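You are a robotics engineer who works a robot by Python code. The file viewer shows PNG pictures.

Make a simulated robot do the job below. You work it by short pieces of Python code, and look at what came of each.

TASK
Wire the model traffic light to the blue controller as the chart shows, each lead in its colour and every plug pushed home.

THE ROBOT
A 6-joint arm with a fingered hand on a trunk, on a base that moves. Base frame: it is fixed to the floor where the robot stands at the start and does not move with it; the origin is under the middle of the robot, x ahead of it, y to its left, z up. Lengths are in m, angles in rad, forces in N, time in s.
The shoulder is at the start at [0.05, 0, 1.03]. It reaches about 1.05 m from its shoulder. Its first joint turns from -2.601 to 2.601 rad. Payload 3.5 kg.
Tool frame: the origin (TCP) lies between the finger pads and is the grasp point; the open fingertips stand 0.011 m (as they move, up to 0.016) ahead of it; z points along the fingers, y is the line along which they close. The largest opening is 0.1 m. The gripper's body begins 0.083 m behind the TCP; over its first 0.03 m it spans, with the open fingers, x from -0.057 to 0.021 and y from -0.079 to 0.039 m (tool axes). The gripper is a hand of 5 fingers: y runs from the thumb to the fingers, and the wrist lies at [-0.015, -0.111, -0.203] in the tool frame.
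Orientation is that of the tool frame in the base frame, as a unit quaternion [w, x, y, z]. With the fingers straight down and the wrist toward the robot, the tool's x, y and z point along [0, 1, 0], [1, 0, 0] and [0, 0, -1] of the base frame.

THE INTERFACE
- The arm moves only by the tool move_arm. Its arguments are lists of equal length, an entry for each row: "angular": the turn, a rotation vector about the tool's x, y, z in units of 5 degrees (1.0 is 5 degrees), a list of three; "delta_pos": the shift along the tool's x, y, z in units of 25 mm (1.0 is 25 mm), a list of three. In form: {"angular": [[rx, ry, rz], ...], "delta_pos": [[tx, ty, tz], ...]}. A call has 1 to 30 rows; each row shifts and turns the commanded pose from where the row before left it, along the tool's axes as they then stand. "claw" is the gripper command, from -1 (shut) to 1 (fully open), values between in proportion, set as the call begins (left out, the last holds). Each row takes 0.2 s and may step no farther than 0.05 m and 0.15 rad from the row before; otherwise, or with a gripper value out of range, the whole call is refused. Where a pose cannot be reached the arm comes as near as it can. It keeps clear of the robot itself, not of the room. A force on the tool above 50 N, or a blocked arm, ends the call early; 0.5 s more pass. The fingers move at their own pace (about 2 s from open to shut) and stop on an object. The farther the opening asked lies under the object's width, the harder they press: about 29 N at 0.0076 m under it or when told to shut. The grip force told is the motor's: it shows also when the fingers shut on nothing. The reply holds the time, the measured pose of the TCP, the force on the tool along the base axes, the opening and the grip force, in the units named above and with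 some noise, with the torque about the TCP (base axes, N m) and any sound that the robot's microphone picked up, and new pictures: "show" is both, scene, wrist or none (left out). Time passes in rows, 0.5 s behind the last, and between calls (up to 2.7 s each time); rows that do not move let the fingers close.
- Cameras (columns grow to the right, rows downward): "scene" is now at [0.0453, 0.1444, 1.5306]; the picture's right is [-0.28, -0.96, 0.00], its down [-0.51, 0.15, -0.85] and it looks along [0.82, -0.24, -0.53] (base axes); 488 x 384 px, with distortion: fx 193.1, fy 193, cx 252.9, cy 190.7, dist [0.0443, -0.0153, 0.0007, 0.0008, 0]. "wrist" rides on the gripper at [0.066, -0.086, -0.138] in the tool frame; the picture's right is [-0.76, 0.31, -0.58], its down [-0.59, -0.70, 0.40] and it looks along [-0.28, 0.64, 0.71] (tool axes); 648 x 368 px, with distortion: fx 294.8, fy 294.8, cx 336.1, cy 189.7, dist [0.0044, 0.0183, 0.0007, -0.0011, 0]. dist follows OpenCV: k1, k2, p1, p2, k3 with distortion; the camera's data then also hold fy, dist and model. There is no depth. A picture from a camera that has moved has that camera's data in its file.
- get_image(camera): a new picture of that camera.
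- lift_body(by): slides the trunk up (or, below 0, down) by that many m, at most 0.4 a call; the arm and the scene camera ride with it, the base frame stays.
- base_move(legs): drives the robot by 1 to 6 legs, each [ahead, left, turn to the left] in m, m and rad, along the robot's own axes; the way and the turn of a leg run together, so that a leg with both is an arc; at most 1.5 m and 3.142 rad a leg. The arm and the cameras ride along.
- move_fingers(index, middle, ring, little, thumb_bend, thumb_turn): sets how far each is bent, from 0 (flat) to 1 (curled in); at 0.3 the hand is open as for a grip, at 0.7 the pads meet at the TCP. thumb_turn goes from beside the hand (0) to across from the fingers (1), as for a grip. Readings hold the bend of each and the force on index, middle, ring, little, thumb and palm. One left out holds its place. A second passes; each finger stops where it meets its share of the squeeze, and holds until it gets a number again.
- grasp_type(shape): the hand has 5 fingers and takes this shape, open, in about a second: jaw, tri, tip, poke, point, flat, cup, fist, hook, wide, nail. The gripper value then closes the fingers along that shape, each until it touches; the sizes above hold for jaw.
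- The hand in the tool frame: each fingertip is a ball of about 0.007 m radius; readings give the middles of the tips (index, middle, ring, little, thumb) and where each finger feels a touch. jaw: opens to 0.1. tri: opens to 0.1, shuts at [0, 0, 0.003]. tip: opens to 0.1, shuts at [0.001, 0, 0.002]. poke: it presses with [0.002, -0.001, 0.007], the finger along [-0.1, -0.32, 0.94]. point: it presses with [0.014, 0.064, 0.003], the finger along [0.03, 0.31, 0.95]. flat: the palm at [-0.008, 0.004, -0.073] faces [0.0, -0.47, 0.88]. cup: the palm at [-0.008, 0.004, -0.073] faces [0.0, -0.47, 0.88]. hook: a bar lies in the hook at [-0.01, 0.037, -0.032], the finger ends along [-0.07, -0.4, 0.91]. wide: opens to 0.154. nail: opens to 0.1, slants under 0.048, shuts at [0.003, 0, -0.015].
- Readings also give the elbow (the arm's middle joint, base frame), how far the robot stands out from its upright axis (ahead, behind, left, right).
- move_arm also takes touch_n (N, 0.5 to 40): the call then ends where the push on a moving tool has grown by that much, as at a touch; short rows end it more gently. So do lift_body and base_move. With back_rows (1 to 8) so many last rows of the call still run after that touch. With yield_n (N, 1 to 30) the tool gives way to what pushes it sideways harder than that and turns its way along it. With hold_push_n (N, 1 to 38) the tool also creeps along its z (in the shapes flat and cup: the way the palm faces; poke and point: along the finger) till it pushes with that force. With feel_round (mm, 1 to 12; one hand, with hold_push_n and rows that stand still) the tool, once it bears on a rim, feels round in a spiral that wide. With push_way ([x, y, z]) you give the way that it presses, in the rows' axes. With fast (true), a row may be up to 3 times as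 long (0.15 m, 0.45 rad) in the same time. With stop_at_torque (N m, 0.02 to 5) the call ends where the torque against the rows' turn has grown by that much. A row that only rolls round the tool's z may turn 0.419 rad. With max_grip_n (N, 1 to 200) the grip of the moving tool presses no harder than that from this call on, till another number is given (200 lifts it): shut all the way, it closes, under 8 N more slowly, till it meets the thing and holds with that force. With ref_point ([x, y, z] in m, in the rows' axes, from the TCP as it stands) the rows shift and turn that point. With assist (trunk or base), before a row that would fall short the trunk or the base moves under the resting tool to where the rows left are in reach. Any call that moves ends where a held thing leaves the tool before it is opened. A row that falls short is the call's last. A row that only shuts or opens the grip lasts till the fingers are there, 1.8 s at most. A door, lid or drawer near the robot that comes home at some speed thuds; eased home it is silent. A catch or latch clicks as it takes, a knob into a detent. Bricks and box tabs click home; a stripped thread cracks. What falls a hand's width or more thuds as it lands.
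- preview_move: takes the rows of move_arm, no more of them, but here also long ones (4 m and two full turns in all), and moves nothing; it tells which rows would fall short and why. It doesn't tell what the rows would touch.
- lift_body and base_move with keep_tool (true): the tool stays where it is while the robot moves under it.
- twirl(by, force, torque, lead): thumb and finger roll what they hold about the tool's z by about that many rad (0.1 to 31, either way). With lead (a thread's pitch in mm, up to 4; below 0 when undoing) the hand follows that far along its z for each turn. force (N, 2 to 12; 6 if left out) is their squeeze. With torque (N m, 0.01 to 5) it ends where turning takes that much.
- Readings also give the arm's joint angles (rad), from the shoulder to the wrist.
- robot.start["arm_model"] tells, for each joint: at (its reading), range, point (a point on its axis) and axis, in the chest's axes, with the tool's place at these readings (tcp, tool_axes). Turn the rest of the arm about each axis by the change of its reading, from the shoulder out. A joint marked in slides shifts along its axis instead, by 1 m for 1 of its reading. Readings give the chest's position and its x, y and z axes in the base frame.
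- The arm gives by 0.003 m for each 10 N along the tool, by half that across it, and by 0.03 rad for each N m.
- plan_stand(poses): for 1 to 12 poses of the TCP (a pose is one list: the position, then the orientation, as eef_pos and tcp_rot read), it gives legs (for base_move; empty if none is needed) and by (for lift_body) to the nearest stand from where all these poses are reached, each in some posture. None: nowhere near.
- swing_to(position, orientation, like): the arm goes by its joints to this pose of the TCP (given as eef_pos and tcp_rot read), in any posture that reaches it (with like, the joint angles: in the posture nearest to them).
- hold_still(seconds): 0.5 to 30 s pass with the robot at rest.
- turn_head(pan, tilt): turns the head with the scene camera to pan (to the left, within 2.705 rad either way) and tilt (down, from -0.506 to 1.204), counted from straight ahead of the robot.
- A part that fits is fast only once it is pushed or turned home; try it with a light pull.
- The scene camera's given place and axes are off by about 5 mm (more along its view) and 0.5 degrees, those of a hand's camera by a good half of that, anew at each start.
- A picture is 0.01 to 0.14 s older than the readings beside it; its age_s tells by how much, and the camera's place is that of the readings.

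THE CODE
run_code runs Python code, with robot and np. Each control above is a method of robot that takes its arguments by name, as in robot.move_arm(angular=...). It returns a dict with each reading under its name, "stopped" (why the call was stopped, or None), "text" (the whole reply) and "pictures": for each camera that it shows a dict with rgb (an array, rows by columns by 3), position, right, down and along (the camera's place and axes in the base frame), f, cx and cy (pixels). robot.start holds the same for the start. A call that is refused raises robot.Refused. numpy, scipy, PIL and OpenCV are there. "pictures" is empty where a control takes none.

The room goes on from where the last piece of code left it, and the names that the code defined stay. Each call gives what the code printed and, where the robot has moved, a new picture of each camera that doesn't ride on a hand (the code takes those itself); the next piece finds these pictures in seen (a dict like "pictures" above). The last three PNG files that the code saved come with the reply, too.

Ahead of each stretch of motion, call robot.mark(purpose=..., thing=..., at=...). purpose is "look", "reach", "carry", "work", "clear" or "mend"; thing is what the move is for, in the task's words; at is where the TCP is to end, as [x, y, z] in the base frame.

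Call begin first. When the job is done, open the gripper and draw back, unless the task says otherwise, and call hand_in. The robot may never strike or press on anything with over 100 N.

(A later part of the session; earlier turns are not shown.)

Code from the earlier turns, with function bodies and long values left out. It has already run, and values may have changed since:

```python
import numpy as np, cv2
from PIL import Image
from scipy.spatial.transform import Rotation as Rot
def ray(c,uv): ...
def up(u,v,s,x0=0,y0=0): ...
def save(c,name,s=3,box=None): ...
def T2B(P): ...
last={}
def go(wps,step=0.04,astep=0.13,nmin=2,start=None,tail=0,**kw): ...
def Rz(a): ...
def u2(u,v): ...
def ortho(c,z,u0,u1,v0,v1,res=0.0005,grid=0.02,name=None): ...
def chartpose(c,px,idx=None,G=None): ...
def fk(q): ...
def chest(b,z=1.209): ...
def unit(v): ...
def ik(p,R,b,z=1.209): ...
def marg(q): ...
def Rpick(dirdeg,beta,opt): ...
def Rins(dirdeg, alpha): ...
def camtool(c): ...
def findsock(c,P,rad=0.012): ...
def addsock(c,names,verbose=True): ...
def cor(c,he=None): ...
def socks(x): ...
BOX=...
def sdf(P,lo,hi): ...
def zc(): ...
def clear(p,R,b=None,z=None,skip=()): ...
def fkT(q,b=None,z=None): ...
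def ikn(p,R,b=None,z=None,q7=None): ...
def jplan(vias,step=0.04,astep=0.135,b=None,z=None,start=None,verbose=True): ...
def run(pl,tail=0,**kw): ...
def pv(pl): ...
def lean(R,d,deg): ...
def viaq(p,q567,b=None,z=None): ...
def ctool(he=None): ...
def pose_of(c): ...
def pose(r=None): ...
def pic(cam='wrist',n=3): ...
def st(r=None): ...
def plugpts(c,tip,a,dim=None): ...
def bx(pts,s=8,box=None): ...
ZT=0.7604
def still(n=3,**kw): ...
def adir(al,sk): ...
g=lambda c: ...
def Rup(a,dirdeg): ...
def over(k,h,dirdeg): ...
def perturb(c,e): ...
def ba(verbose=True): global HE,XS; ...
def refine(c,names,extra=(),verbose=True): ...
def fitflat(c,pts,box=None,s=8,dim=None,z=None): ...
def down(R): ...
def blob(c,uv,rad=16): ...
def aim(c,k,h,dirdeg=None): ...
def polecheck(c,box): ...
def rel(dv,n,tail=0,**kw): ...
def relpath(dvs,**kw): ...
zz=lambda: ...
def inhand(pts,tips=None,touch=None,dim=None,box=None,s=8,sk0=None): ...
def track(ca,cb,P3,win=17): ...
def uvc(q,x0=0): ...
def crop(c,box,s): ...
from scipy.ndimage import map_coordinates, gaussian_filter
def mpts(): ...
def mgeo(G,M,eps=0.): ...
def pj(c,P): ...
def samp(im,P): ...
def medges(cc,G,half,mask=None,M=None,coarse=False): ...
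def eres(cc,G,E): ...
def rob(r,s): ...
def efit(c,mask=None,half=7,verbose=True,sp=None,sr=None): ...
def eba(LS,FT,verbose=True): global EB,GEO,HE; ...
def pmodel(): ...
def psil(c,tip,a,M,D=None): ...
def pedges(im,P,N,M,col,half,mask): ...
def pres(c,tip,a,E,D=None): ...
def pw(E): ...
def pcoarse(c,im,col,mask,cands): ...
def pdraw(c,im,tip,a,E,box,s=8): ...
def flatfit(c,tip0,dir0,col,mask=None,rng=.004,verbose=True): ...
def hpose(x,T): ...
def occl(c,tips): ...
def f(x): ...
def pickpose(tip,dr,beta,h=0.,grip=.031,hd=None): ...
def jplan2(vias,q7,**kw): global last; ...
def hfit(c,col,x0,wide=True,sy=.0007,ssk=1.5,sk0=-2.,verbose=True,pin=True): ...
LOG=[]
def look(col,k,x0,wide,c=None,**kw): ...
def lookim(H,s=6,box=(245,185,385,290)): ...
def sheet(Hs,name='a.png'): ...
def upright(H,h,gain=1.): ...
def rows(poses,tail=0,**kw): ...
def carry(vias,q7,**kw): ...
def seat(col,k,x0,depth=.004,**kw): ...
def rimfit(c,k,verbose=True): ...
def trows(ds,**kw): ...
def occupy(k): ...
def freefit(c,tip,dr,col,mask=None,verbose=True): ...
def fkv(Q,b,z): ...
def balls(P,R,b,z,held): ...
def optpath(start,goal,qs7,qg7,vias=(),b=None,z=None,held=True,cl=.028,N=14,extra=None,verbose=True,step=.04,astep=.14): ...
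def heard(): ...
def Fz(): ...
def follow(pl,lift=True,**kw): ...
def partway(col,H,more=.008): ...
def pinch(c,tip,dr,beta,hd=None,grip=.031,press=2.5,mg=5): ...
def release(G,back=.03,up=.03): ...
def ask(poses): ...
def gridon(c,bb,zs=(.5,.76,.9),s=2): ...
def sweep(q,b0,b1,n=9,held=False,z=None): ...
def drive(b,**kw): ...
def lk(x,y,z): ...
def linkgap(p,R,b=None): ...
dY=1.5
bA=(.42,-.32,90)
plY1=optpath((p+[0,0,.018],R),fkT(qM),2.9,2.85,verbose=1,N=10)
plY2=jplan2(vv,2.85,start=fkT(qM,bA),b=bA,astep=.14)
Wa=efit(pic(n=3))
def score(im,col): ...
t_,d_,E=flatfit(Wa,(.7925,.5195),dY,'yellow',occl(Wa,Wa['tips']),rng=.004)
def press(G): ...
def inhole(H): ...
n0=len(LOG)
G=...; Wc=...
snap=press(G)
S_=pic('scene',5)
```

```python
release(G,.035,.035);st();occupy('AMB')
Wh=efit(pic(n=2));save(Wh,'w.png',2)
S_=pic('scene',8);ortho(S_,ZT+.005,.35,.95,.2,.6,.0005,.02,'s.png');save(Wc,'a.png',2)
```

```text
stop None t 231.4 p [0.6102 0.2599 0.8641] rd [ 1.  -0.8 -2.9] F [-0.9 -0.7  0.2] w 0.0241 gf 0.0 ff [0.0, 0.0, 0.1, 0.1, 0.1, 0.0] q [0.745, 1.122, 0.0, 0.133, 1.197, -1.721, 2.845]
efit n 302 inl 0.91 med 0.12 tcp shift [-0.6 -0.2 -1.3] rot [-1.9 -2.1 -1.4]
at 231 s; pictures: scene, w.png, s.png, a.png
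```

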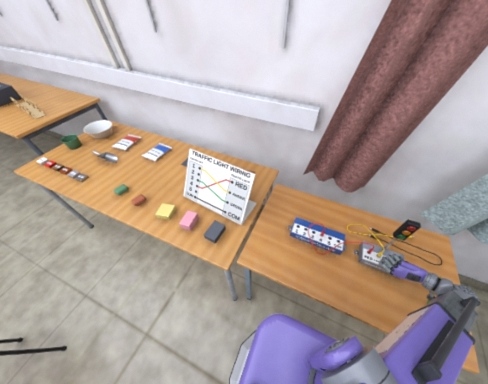

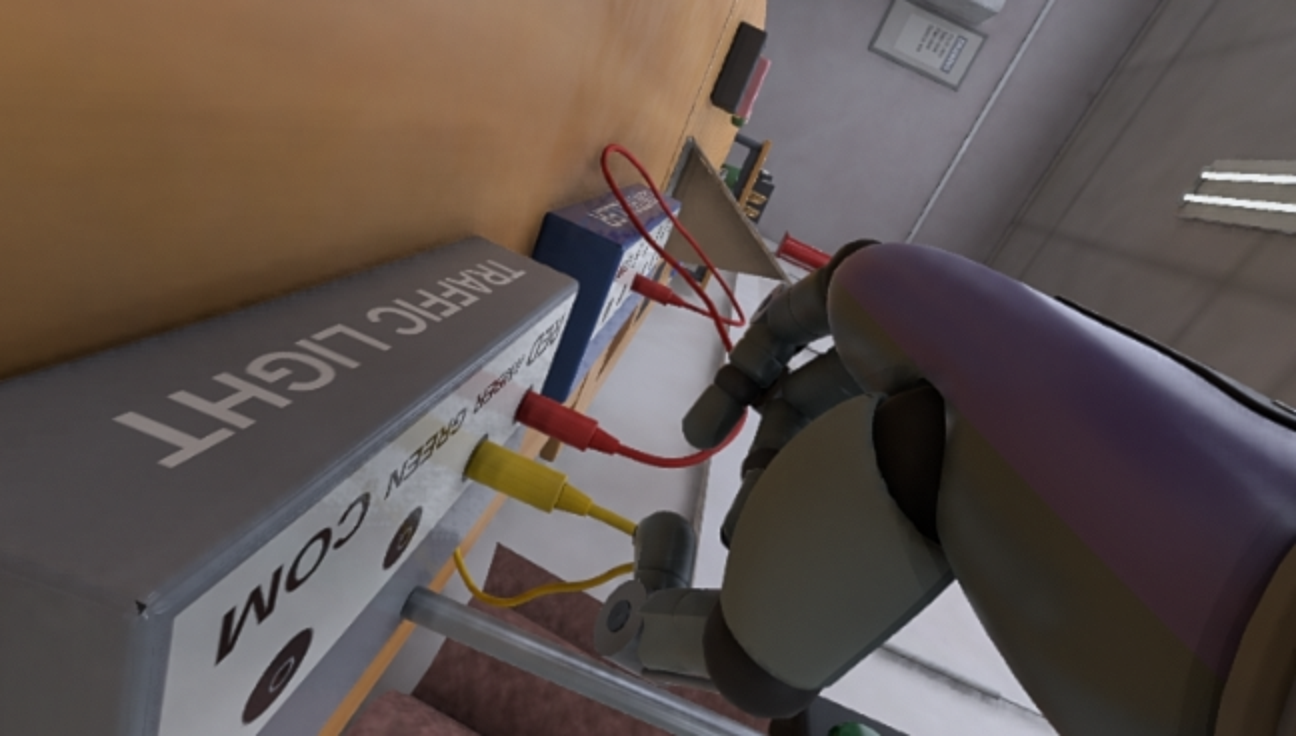

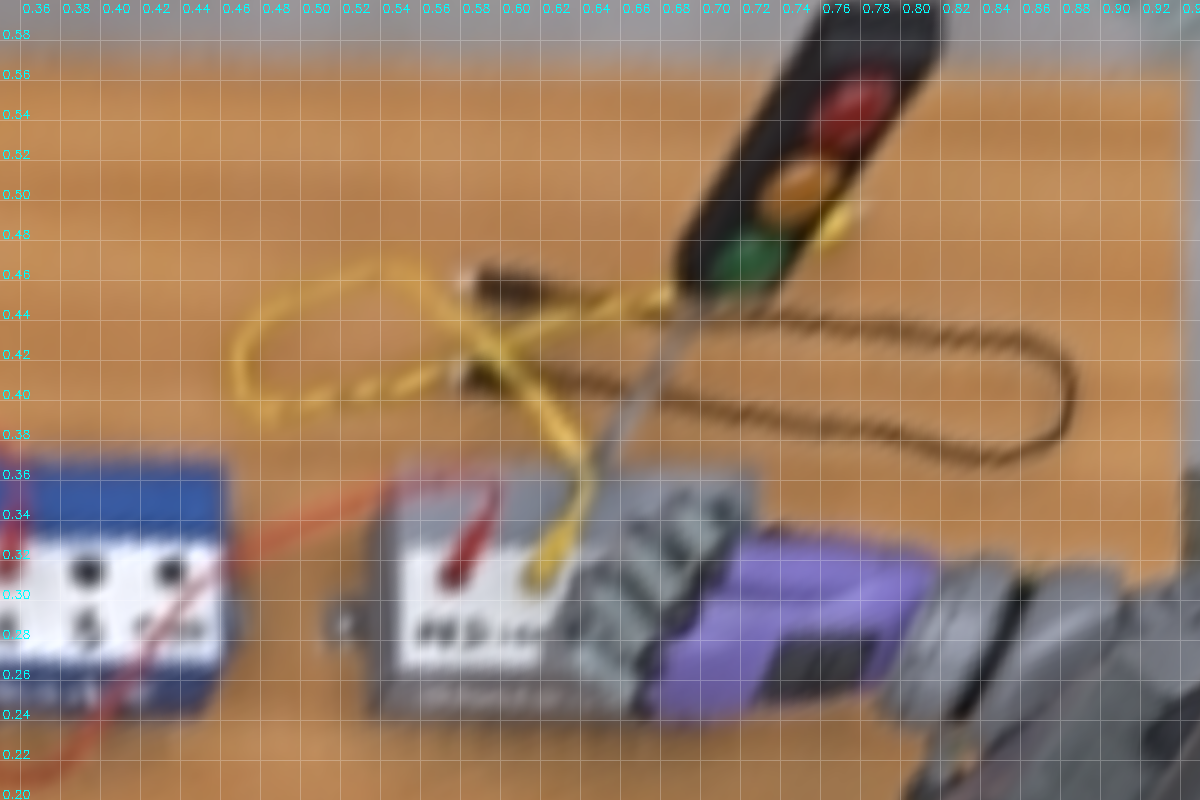

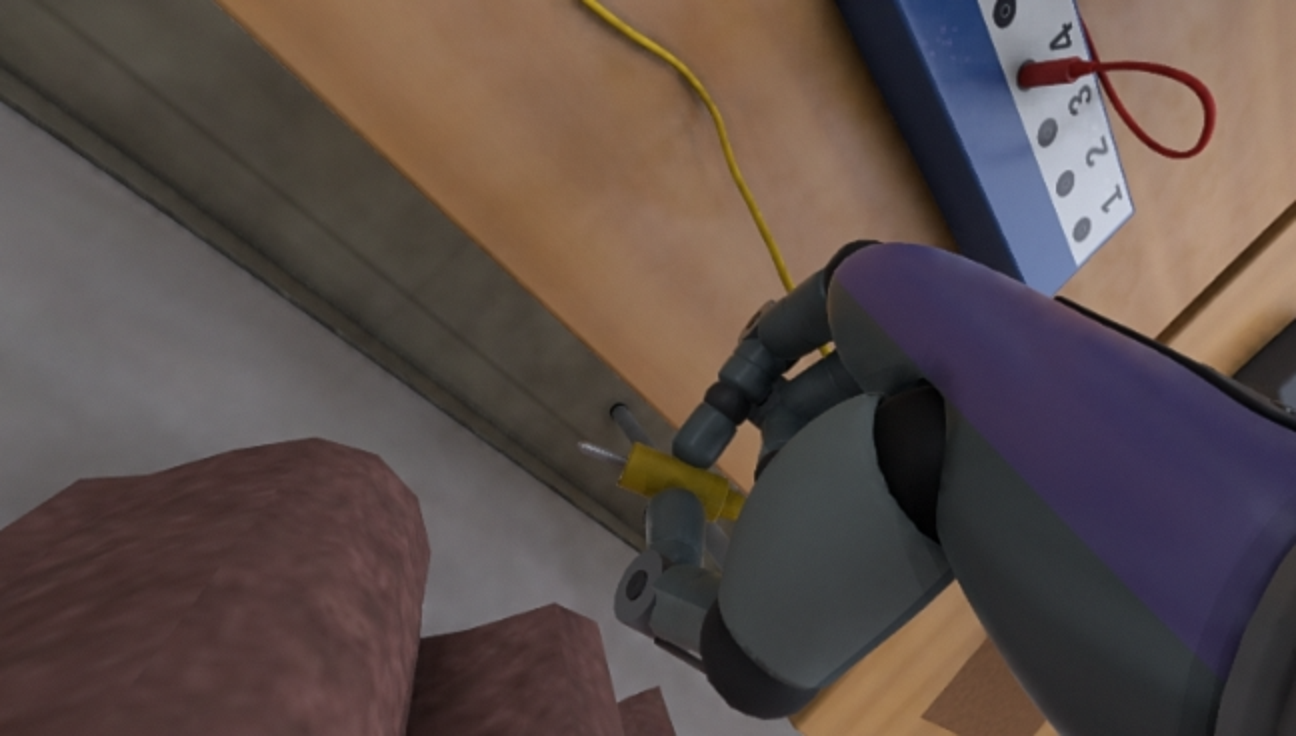

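```python
def ridge(c,col):
    im=c['rgb'].astype(np.float32);r,g_,b=im[...,0],im[...,1],im[...,2];S=r+g_+b+20
    ch={'red':(r-g_)/S,'yellow':(g_-b)/S,'green':(g_-r)/S,'black':-S/400}[col].astype(np.float32)
    return np.clip(ch-cv2.medianBlur(ch,5) if False else ch-cv2.morphologyEx(ch,cv2.MORPH_OPEN,np.ones((9,9),np.uint8)),0,None)
def cordpts(c1,px1,c2,col,rng=(.08,.7),zr=(.76,.95)):
    rg=gaussian_filter(ridge(c2,col),.6);out=[]
    for q in px1:
        o,d=ray(c1,q);X=o+np.arange(*rng,.001)[:,None]*d;X=X[(X[:,2]>zr[0])&(X[:,2]<zr[1])];v=samp(rg,pj(c2,X))
        pk=[i for i in range(1,len(v)-1) if v[i]>v[i-1] and v[i]>=v[i+1] and v[i]>.025];out.append([X[i].round(3).tolist() for i in pk]);print(np.round(q),out[-1])
    return out
cordpts(Wh,[u2(*q) for q in((605,160),(615,146),(640,170),(690,240),(735,310),(612,182),(650,236),(700,290),(725,345),(735,435),(680,463))],S_,'red')
ortho(S_,ZT+.005,.2,.7,.1,.45,.0005,.02,'s.png');
```

```text
[302.  80.] [[0.36, 0.213, 0.761]]
[307.  73.] [[0.357, 0.203, 0.764]]
[320.  85.] [[0.378, 0.208, 0.787], [0.337, 0.213, 0.781]]
[345. 120.] [[0.406, 0.228, 0.833], [0.288, 0.251, 0.828], [0.238, 0.26, 0.827]]
[367. 155.] [[0.437, 0.247, 0.871], [0.342, 0.272, 0.88]]
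[306.  91.] [[0.386, 0.22, 0.775], [0.333, 0.228, 0.765]]
[325. 118.] [[0.405, 0.236, 0.81], [0.297, 0.259, 0.799], [0.24, 0.271, 0.794]]
[350. 145.] [[0.469, 0.236, 0.849], [0.423, 0.248, 0.85], [0.342, 0.27, 0.851], [0.28, 0.286, 0.852]]
[362. 172.] [[0.458, 0.26, 0.873]]
[367. 217.] [[0.576, 0.248, 0.878], [0.546, 0.263, 0.884], [0.445, 0.312, 0.903]]
[340. 231.] [[0.585, 0.261, 0.865], [0.555, 0.279, 0.868], [0.537, 0.29, 0.871], [0.458, 0.337, 0.88]]
at 231 s; pictures: s.png
```

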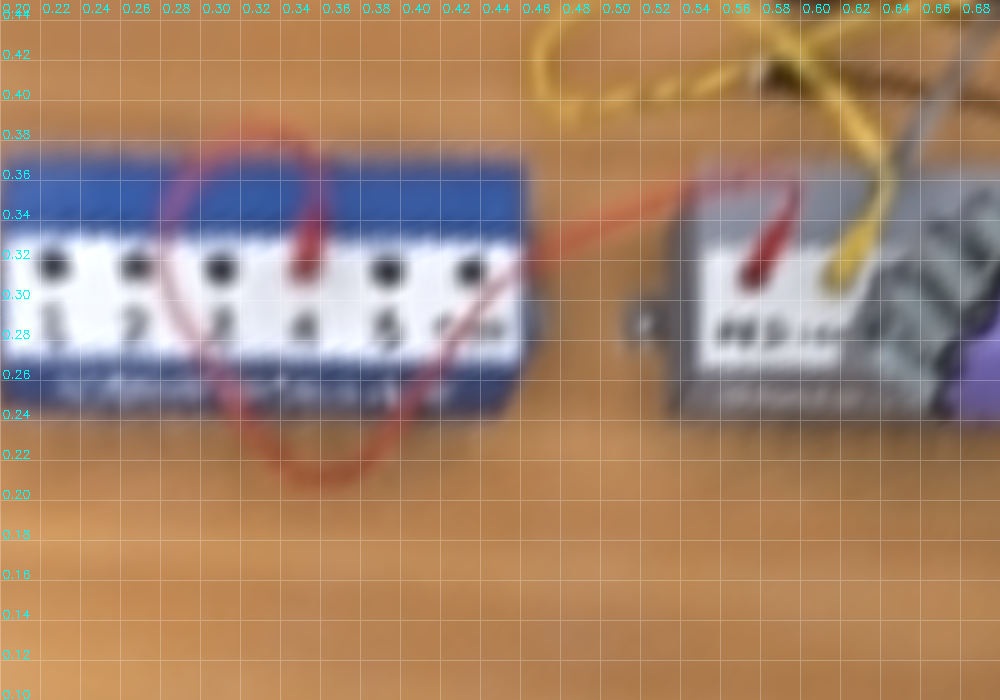

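```python
PCo=np.array([.0027,-.0006,-.0143])
def cordpose(C,th,al,back=0.):
    R=Rins(th,al);return np.array(C,float)-R@(PCo+[0,0,back]),R
sv={k:BOX.pop(k) for k in('archR','arch4')}
BOX['archY']=([.55,.27,.80],[.615,.36,.91])
Cr=np.array([.386,.212,.787])
for th,al in((105,45),(110,45),(110,38),(115,40)):
    p,R=cordpose(Cr,th,al);print(th,al,ikn(p,R,q7=2.9).round(2),ikn(*cordpose(Cr,th,al,.03),q7=2.9).round(2)[3:],clear(p,R)[:3])
for C_,th,al in(((.40,.25,.93),112,35),((.40,.29,1.02),112,25),((.39,.37,.96),112,20),((.385,.43,.82),112,15),((.385,.43,.82),100,30)):
    p,R=cordpose(C_,th,al);print(C_,ikn(p,R,q7=2.9).round(2),clear(p,R)[:3])
```

```text
105 45 [ 0.25  0.97  0.    0.01  1.15 -1.07  3.26] [-0.02  1.14 -1.1   3.27] [(0.009, 'ctrl', 'thumb'), (0.019, 'table', 'thumb'), (0.049, 'plug4', 'lit')]
110 45 [ 0.26  0.98  0.    0.02  1.11 -1.15  3.24] [-0.01  1.09 -1.18  3.25] [(0.006, 'ctrl', 'thumb'), (0.019, 'table', 'thumb'), (0.051, 'plug4', 'lit')]
110 38 [ 0.24  1.02  0.    0.02  1.   -1.17  3.41] [-0.    0.98 -1.2   3.42] [(0.005, 'ctrl', 'thumb'), (0.019, 'table', 'thumb'), (0.044, 'plug4', 'lit')]
115 40 [ 0.25  1.03  0.    0.03  0.99 -1.23  3.33] [ 0.01  0.98 -1.27  3.33] [(0.002, 'ctrl', 'thumb'), (0.019, 'table', 'thumb'), (0.048, 'plug4', 'lit')]
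(0.4, 0.25, 0.93) [ 0.24  1.34  0.    0.02  0.87 -1.4   3.69] [(0.068, 'head', 'wrist'), (0.093, 'plug4', 'idx'), (0.102, 'archY', 'thumb')]
(0.4, 0.29, 1.02) [ 0.19  1.55  0.    0.07  0.76 -1.6   3.99] [(0.108, 'head', 'cam'), (0.151, 'archY', 'thumb'), (0.175, 'plug4', 'idx')]
(0.39, 0.37, 0.96) [ 0.14  1.47  0.    0.16  0.72 -1.56  4.03] [(0.072, 'head', 'cam'), (0.126, 'archY', 'thumb'), (0.126, 'pole', 'cam')]
(0.385, 0.43, 0.82) [ 0.11  1.29  0.    0.26  0.68 -1.46  3.99] [(0.031, 'archY', 'cam'), (0.052, 'table', 'thumb'), (0.066, 'head', 'link')]
(0.385, 0.43, 0.82) [ 0.13  1.24  0.    0.2   0.86 -1.15  3.89] [(0.036, 'archY', 'cam'), (0.051, 'head', 'link'), (0.052, 'table', 'thumb')]
at 231 s; pictures: none, as the robot has not moved
```

```python
def cordpick(C,dr,beta,h=0.):
    R=Rpick(dr,beta,'A');return np.array(C,float)+[0,0,h]-R@PCo,R
BOX['archR']=([.42,.24,.80],[.572,.29,.89]);BOX['arch4']=([.275,.235,.80],[.355,.30,.895])
Cr=np.array([.374,.205,ZT+.009])
for dr,be in((62,20),(68,20),(62,25)):
    p,R=cordpick(Cr,dr,be);print(dr,be,ikn(p,R,q7=2.6).round(2),clear(p,R)[:4])
p,R=cordpick(Cr+[-.005,-.012,0],65,20,.03)
plR=optpath(pose(),(p,R),2.85,2.6,vias=[viaq([.52,.20,.93],[.6,-1.3,2.8]),viaq([.40,.19,.90],[-.2,-1.15,2.6])],held=False,verbose=2,N=12,cl=.02)
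```

```text
62 20 [-0.39  1.07  0.    0.08 -0.64 -1.46  2.77] [(0.001, 'arch4', 'brk'), (0.002, 'table', 'thumb'), (0.005, 'ctrl', 'thumb'), (0.048, 'plug4', 'thumb')]
68 20 [-0.39  1.05  0.    0.06 -0.68 -1.4   2.71] [(0.002, 'arch4', 'cam'), (0.002, 'table', 'thumb'), (0.008, 'ctrl', 'thumb'), (0.048, 'archR', 'idx')]
62 25 [-0.41  1.05  0.    0.07 -0.7  -1.44  2.86] [(0.002, 'table', 'thumb'), (0.003, 'arch4', 'cam'), (0.005, 'ctrl', 'thumb'), (0.051, 'plug4', 'thumb')]
opt rows 20 margin 0.06 clear [('table', 0.032, 20), ('ctrl', 0.018, 20), ('tlb', 0.052, 2), ('pole', 0.049, 0), ('head', 0.058, 0), ('plug4', 0.057, 20), ('plugRED', 0.048, 0), ('plugAMB', 0.03, 0), ('archY', 0.015, 0), ('archR', 0.021, 0), ('arch4', 0.016, 20)]
   [0.61  0.26  0.864] [-0.    0.05 -1.  ] [0.79 0.14 0.94] [ 0.74  1.12  0.13  1.2  -1.72  2.85]
   [0.591 0.236 0.861] [ 0.15  0.05 -0.99] [0.77 0.14 0.97] [ 0.71  1.15  0.11  1.04 -1.71  2.77]
   [0.564 0.208 0.856] [ 0.35  0.08 -0.93] [0.73 0.14 1.  ] [ 0.65  1.19  0.07  0.83 -1.68  2.69]
   [0.537 0.19  0.849] [ 0.51  0.14 -0.85] [0.68 0.15 1.03] [ 0.55  1.22  0.04  0.63 -1.63  2.63]
   [0.51  0.181 0.841] [ 0.64  0.23 -0.74] [0.62 0.17 1.05] [ 0.42  1.24  0.02  0.45 -1.57  2.61]
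   [0.485 0.178 0.831] [ 0.71  0.35 -0.61] [0.55 0.19 1.05] [ 0.28  1.25  0.01  0.26 -1.53  2.61]
   [0.46  0.178 0.821] [ 0.73  0.48 -0.48] [0.48 0.2  1.05] [ 0.13  1.24  0.01  0.07 -1.5   2.63]
   [0.436 0.178 0.811] [ 0.71  0.62 -0.35] [0.41 0.2  1.04] [-0.03  1.22  0.01 -0.12 -1.47  2.66]
   [0.412 0.178 0.801] [ 0.63  0.75 -0.22] [0.34 0.19 1.02] [-0.18  1.18  0.02 -0.31 -1.45  2.69]
   [0.388 0.183 0.792] [ 0.51  0.86 -0.1 ] [0.28 0.17 1.  ] [-0.32  1.14  0.03 -0.51 -1.46  2.72]
   [0.371 0.195 0.785] [ 0.39  0.92 -0.03] [0.23 0.17 0.97] [-0.41  1.1   0.05 -0.65 -1.47  2.73]
at 231 s; pictures: none, as the robot has not moved
```

```python
robot.mark(purpose='reach',thing='red lead, where it hangs over socket 3 and in front of the controller',at=T2B(cordpick(Cr,65,20)[0]).tolist())
r=follow(plR,lift=False,claw=-.46);st()
Wa=efit(pic(n=3));save(Wa,'w.png',2)
def tri2(c1,c2,px,col): return cordpts(c1,px,c2,col,rng=(.1,.3),zr=(.755,.9))
im=crop(Wa,(230,130,430,330),5)
for i,X in enumerate(([.357,.203,.764],[.374,.205,.769],[.386,.21,.78],[.405,.228,.815],[.33,.21,.775])):
    cv2.drawMarker(im,tuple(((pj(Wa,X)[0]-[230,130]+.5)*5).astype(int)),(0,255,0),0,14)
Image.fromarray(im).save('a.png')
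```

```text
stop None t 236.5 p [0.3703 0.1933 0.7837] rd [1.  0.9 0.2] F [ 0.8  0.5 -0.3] w 0.0277 gf 0.0 ff [0.0, 0.0, 0.0, 0.0, 0.0, 0.0] q [-0.4, 1.1, 0.0, 0.045, -0.649, -1.464, 2.728]
efit n 148 inl 0.97 med 0.07 tcp shift [-1.   0.9 -0.1] rot [0.9 0.4 1.4]
at 237 s; pictures: scene, w.png, a.png
```

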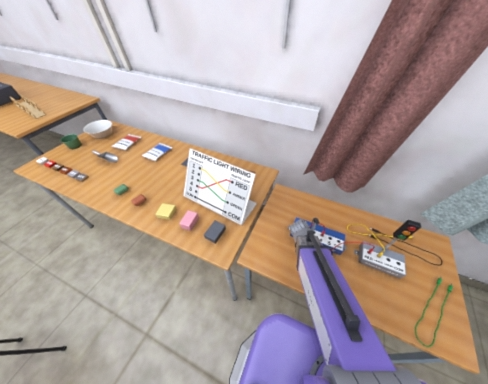

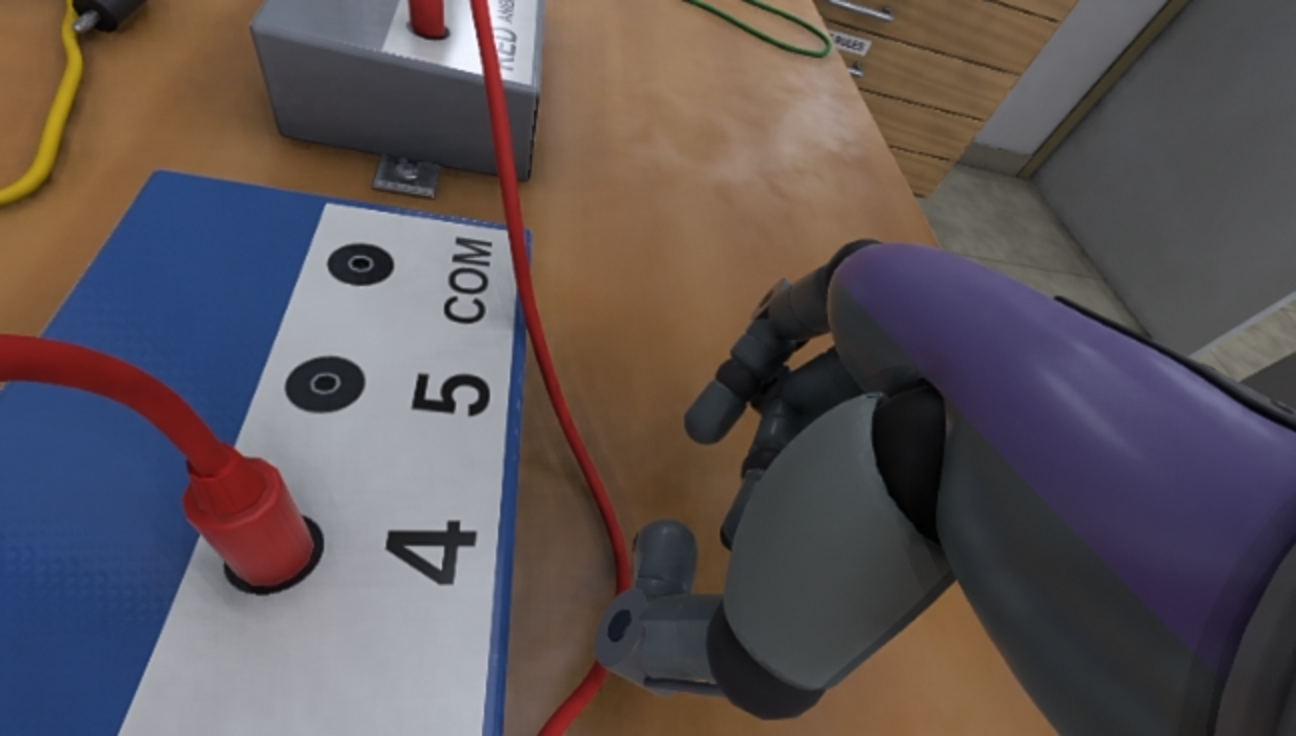

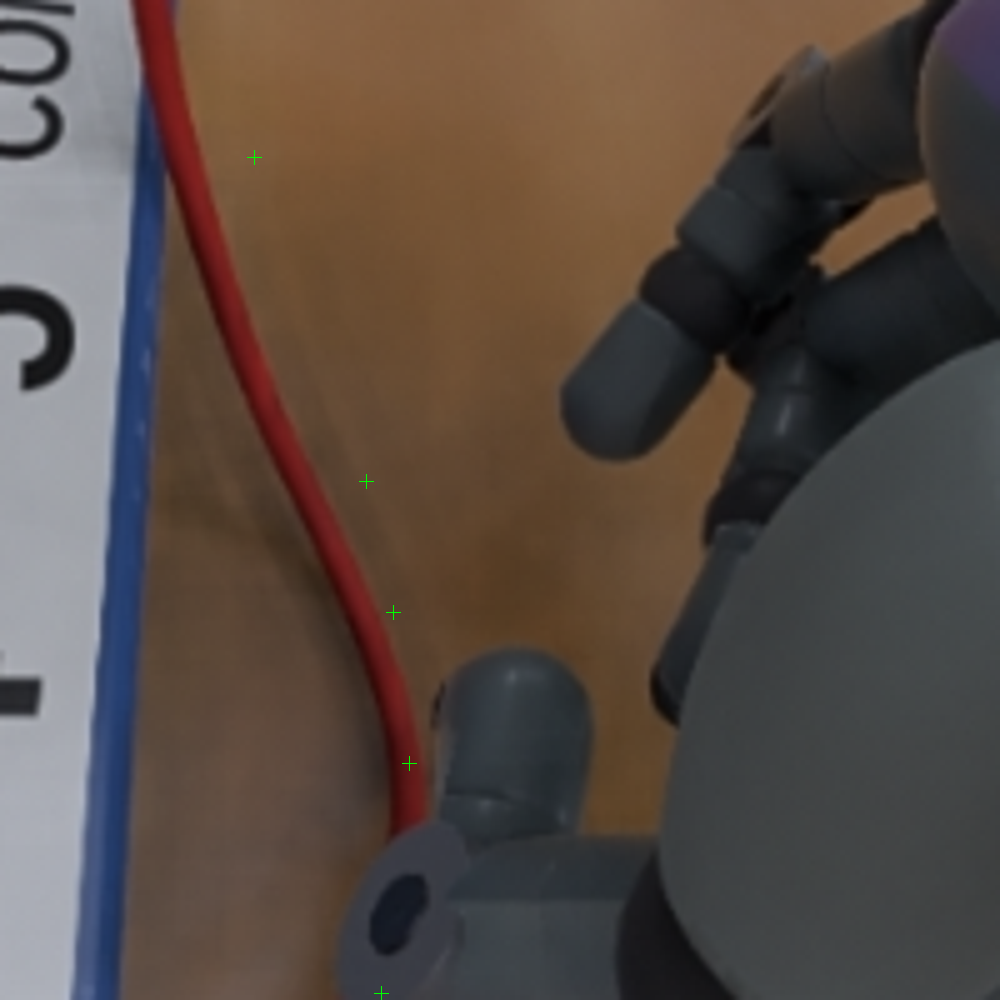

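```python
px=[up(*q,5,230,130) for q in((410,800),(400,710),(365,610),(322,520),(275,420),(225,300),(180,160))]+[u2(590,690),u2(555,725)]
tri2(Wa,Wh,px,'red');print();tri2(Wa,S_,px,'red');
```

```text
[312. 290.] [[0.351, 0.204, 0.768]]
[310. 272.] [[0.359, 0.207, 0.778], [0.363, 0.204, 0.767]]
[303. 252.] [[0.364, 0.214, 0.792], [0.377, 0.207, 0.763]]
[294. 234.] [[0.369, 0.22, 0.803], [0.387, 0.213, 0.767]]
[285. 214.] [[0.373, 0.226, 0.814], [0.395, 0.221, 0.778]]
[275. 190.] [[0.377, 0.232, 0.828], [0.402, 0.228, 0.793]]
[266. 162.] [[0.382, 0.238, 0.84], [0.41, 0.235, 0.807]]
[295. 345.] [[0.318, 0.222, 0.807], [0.322, 0.218, 0.785]]
[277. 362.] [[0.314, 0.227, 0.795]]

[312. 290.] [[0.349, 0.206, 0.777]]
[310. 272.] [[0.36, 0.206, 0.775]]
[303. 252.] [[0.372, 0.21, 0.774]]
[294. 234.] [[0.382, 0.215, 0.777]]
[285. 214.] [[0.391, 0.222, 0.785]]
[275. 190.] [[0.397, 0.229, 0.8]]
[266. 162.] [[0.405, 0.236, 0.813]]
[295. 345.] [[0.32, 0.22, 0.798]]
[277. 362.] [[0.314, 0.227, 0.799]]
at 237 s; pictures: none, as the robot has not moved
```

```python
p0,R0=Wa['pose'];p,R=cordpick([.3748,.209,ZT+.008],70,20);print(clear(p,R)[:3])
Rm=Rot.from_rotvec(Rot.from_matrix(R@R0.T).as_rotvec()*.6).as_matrix()@R0
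r=rows([(p0,R0),(p0*.45+p*.55+[0,0,.008],Rm),(p+[0,0,.013],R),(p+[0,0,.006],R),(p+[0,0,.002],R),(p,R)],touch_n=4);st()
if not r['stopped']:
    Wb=pic(n=1);r=still(1,claw=-1,max_grip_n=6);st();print(last['touch'])
    r=relpath([[0,0,.005],[0,-.001,.010],[0,-.001,.012]]);st();Wc=pic(n=2)
    Image.fromarray(np.hstack([crop(Wb,(250,150,420,330),4),crop(Wc,(250,150,420,330),4)])).save('a.png')
```

```text
[(0.001, 'arch4', 'cam'), (0.001, 'table', 'thumb'), (0.006, 'ctrl', 'thumb')]
stop None t 238.7 p [0.3777 0.2102 0.7537] rd [-0.1  1.6  0.7] F [-0.2  1.2  1.3] w 0.0277 gf 0.0 ff [0.6, 0.0, 0.0, 0.0, 0.0, 0.0] q [-0.377, 1.051, 0.0, 0.061, -0.7, -1.368, 2.674]
stop None t 239.9 p [0.3772 0.2101 0.754 ] rd [ 0.9  1.6 -0.1] F [0.2 0.1 0.5] w 0.0076 gf 0.0 ff [0.1, 0.0, 0.1, 0.0, 0.4, 0.0] q [-0.377, 1.051, 0.0, 0.061, -0.7, -1.367, 2.672]
[None, None, None, None, [-0.0021, -0.014, -0.007]]
stop None t 241.2 p [0.3772 0.208  0.7806] rd [ 1.6  0.5 -0. ] F [0.  0.8 0.3] w 0.0 gf 5.1 ff [0.0, 0.0, 0.0, 0.1, 0.0, 0.1] q [-0.379, 1.093, 0.0, 0.045, -0.693, -1.4, 2.646]
at 241 s; pictures: scene, a.png
```

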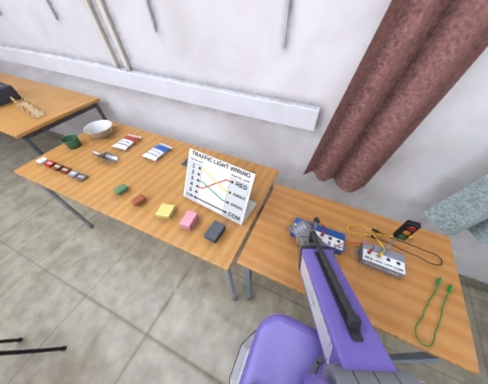

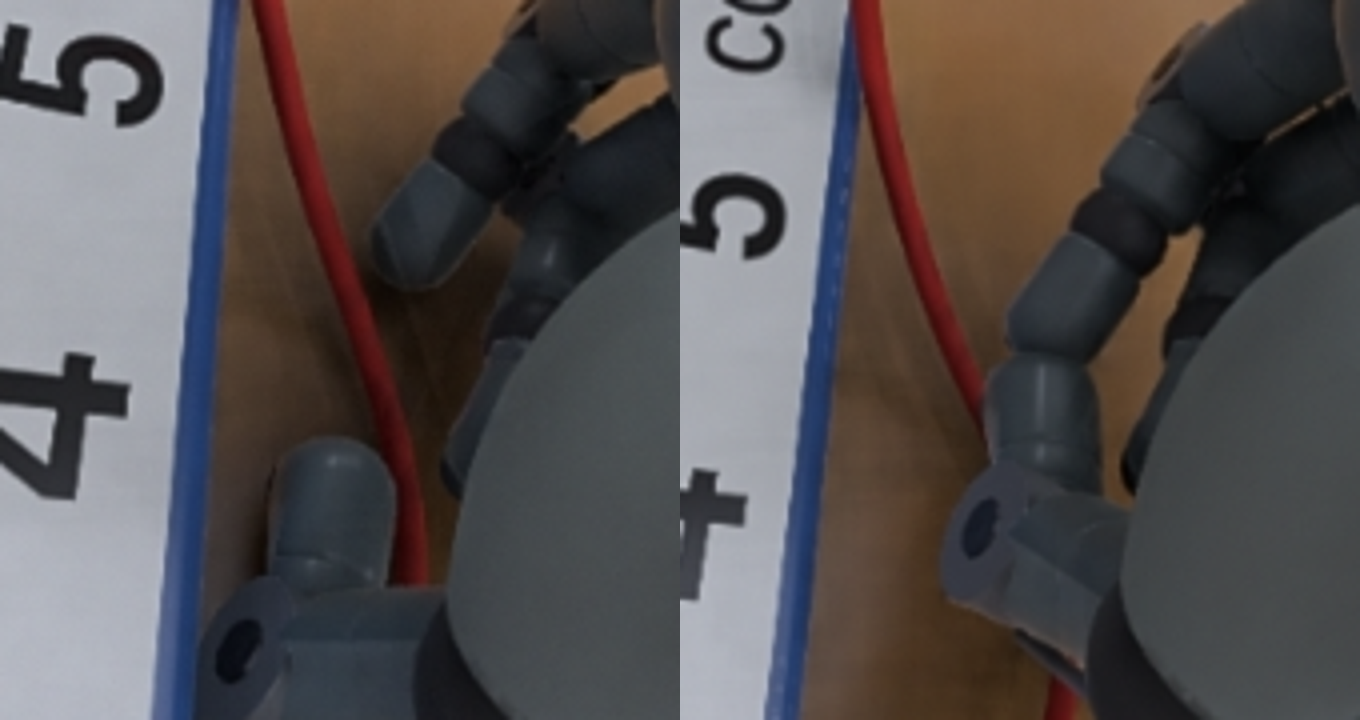

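```python
p0,R0=pose();f_=lambda C:(np.array(C)-R0@PCo,R0)
robot.mark(purpose='mend',thing='red lead, where it rises free',at=T2B(f_([.418,.245,.827])[0]).tolist())
print(clear(*f_([.418,.245,.827]))[:4])
r=rows([(p0,R0),f_([.383,.204,.802]),f_([.398,.207,.817]),f_([.409,.222,.826]),f_([.415,.237,.828]),f_([.418,.245,.828])],claw=-.42);st()
Wd=efit(pic(n=3));save(Wd,'w.png',2);p,R=Wd['pose'];print('pinch centre',p+R@PCo)
im=crop(Wd,(250,130,420,330),5);Image.fromarray(im).save('a.png')
```

```text
[(-0.009, 'archR', 'idx'), (-0.0, 'arch4', 'thumb'), (0.014, 'ctrl', 'thumb'), (0.022, 'plug4', 'thumb')]
stop None t 242.8 p [0.4179 0.2474 0.8133] rd [ 2.3  0.6 -0.6] F [ 0.  -0.6 -0.6] w 0.029 gf 0.1 ff [0.0, 0.0, 0.0, 0.1, 0.1, 0.1] q [-0.271, 1.168, 0.0, 0.054, -0.717, -1.395, 2.52]
efit n 171 inl 0.95 med 0.07 tcp shift [1.4 0.6 0.3] rot [ 2.  -2.6 -1.5]
pinch centre [0.4179 0.246  0.8279]
at 243 s; pictures: scene, w.png, a.png
```

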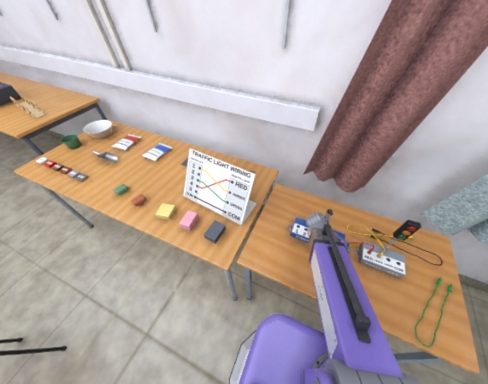

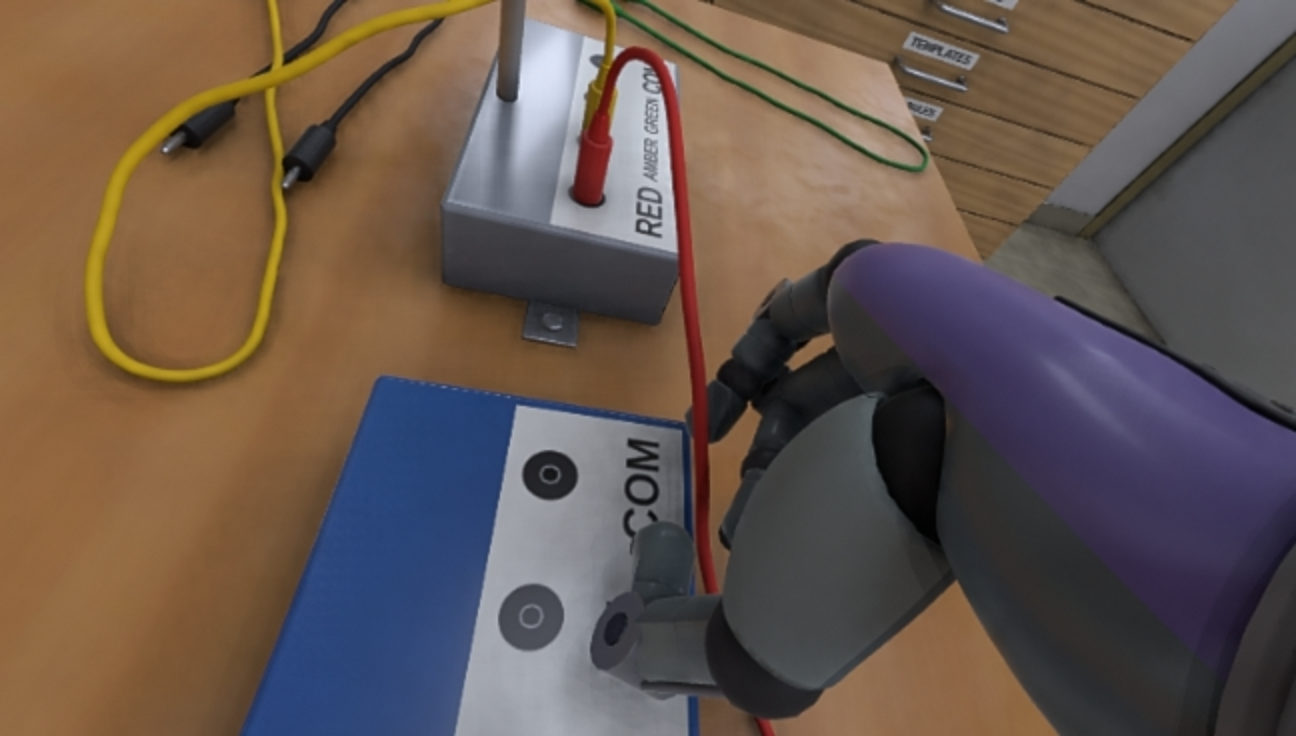

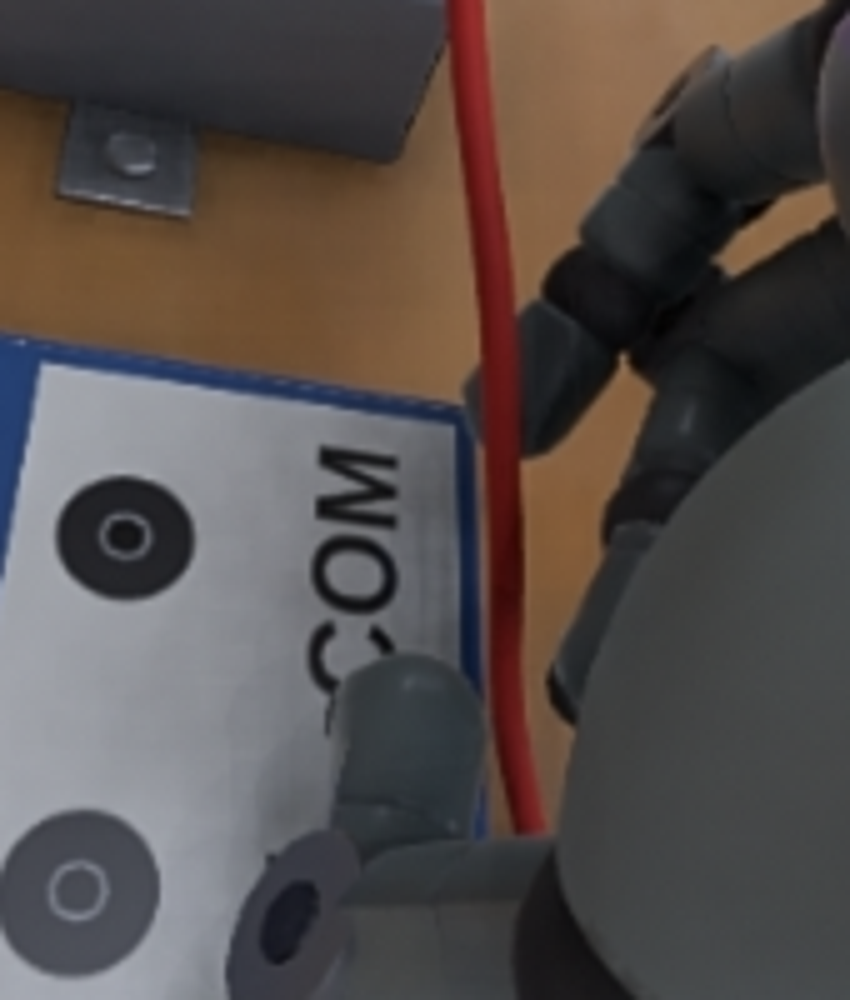

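```python
px=[up(*q,5,250,130) for q in((470,60),(490,230),(500,350),(505,450),(505,560),(508,680),(522,800))]
for c2 in(Wh,S_,Wa):
    o_=cordpts(Wd,px,c2,'red',rng=(.09,.22),zr=(.77,.9));print([[((R.T@(np.array(X)-p)-PCo)*1000).round(0).tolist() for X in Xs] for Xs in o_])
```

```text
[344. 142.] [[0.434, 0.263, 0.883], [0.448, 0.258, 0.87], [0.487, 0.246, 0.836], [0.494, 0.243, 0.829], [0.502, 0.241, 0.822]]
[348. 176.] [[0.413, 0.263, 0.887], [0.429, 0.257, 0.869], [0.435, 0.254, 0.862], [0.459, 0.244, 0.835], [0.465, 0.241, 0.828]]
[350. 200.] [[0.401, 0.264, 0.889], [0.408, 0.26, 0.88], [0.425, 0.252, 0.856], [0.445, 0.241, 0.829], [0.465, 0.232, 0.803]]
[351. 220.] [[0.398, 0.261, 0.882], [0.419, 0.249, 0.849], [0.421, 0.247, 0.845], [0.431, 0.242, 0.829]]
[351. 242.] [[0.39, 0.261, 0.88], [0.406, 0.25, 0.849], [0.413, 0.245, 0.837], [0.417, 0.242, 0.829]]
[351. 266.] [[0.382, 0.261, 0.878], [0.395, 0.25, 0.85], [0.4, 0.246, 0.837], [0.407, 0.24, 0.823], [0.413, 0.235, 0.809]]
[354. 290.] [[0.376, 0.258, 0.873], [0.384, 0.25, 0.85], [0.404, 0.228, 0.793]]
[[[39.0, 9.0, -45.0], [34.0, 24.0, -32.0], [25.0, 65.0, 0.0], [22.0, 73.0, 7.0], [20.0, 81.0, 14.0]], [[34.0, -10.0, -51.0], [27.0, 7.0, -34.0], [24.0, 13.0, -28.0], [14.0, 39.0, -3.0], [10.0, 46.0, 4.0]], [[31.0, -22.0, -54.0], [27.0, -14.0, -46.0], [17.0, 5.0, -24.0], [4.0, 27.0, 1.0], [-6.0, 49.0, 24.0]], [[25.0, -24.0, -48.0], [10.0, 0.0, -19.0], [8.0, 3.0, -15.0], [1.0, 14.0, -1.0]], [[22.0, -31.0, -47.0], [7.0, -13.0, -20.0], [1.0, -4.0, -9.0], [-4.0, 0.0, -2.0]], [[19.0, -39.0, -46.0], [4.0, -23.0, -22.0], [-3.0, -17.0, -11.0], [-10.0, -8.0, 1.0], [-18.0, -1.0, 14.0]], [[13.0, -43.0, -43.0], [0.0, -33.0, -23.0], [-32.0, -7.0, 25.0]]]
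[344. 142.] [[0.449, 0.258, 0.87]]
[348. 176.] [[0.438, 0.253, 0.859]]
[350. 200.] [[0.427, 0.25, 0.853]]
[351. 220.] [[0.421, 0.247, 0.845]]
[351. 242.] [[0.416, 0.243, 0.832]]
[351. 266.] [[0.41, 0.238, 0.816]]
[354. 290.] [[0.4, 0.233, 0.807]]
[[[35.0, 25.0, -32.0]], [[23.0, 17.0, -25.0]], [[15.0, 7.0, -21.0]], [[8.0, 3.0, -15.0]], [[-2.0, -1.0, -5.0]], [[-14.0, -5.0, 8.0]], [[-24.0, -13.0, 13.0]]]
[344. 142.] [[0.431, 0.264, 0.886], [0.464, 0.253, 0.856]]
[348. 176.] [[0.415, 0.262, 0.884], [0.425, 0.258, 0.873], [0.446, 0.249, 0.849]]
[350. 200.] [[0.434, 0.247, 0.844]]
[351. 220.] [[0.426, 0.244, 0.837], [0.431, 0.242, 0.83]]
[351. 242.] [[0.419, 0.241, 0.825]]
[351. 266.] [[0.412, 0.236, 0.811]]
[354. 290.] [[0.377, 0.257, 0.871], [0.401, 0.232, 0.802], [0.404, 0.229, 0.794]]
[[[40.0, 6.0, -47.0], [30.0, 41.0, -19.0]], [[32.0, -8.0, -48.0], [28.0, 3.0, -38.0], [19.0, 25.0, -16.0]], [[11.0, 15.0, -13.0]], [[4.0, 8.0, -8.0], [1.0, 14.0, -2.0]], [[-5.0, 3.0, 1.0]], [[-17.0, -2.0, 12.0]], [[11.0, -42.0, -42.0], [-27.0, -11.0, 18.0], [-31.0, -7.0, 25.0]]]
at 243 s; pictures: none, as the robot has not moved
```

```python
p0,R0=Wd['pose'];f_=lambda C:(np.array(C)-R0@PCo,R0)
rows([(p0,R0),f_([.419,.25,.824])]);r=still(4,claw=-1,max_grip_n=5);st();Wb=pic(n=1)
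robot.mark(purpose='carry',thing='red lead, to lie behind the controller',at=T2B(f_([.39,.445,.85])[0]).tolist())
r=go([f_([.41,.255,.875]),f_([.385,.28,.96]),f_([.375,.335,1.01])],step=.028);st();Wc=pic(n=1);S_=pic('scene',3)
save(Wc,'w.png',2);save(S_,'s.png',7,(250,170,430,300));save(Wb,'a.png',4,(250,130,420,330))
```

```text
stop None t 245.9 p [0.4199 0.2507 0.8103] rd [1.5 0.2 1.3] F [ 0.1  0.1 -0. ] w 0.0 gf 5.1 ff [0.0, 0.0, 0.0, 0.0, 0.1, 0.0] q [-0.265, 1.164, 0.0, 0.058, -0.719, -1.388, 2.52]
stop None t 248.2 p [0.3833 0.3366 0.9887] rd [ 2.6  0.1 -0.6] F [ 17.9  -6.3 -19.7] w 0.0 gf 5.0 ff [0.0, 0.1, 0.0, 0.0, 0.0, 0.1] q [-0.286, 1.517, 0.0, 0.106, -0.689, -1.672, 2.309]
at 249 s; pictures: scene, w.png, s.png, a.png
```

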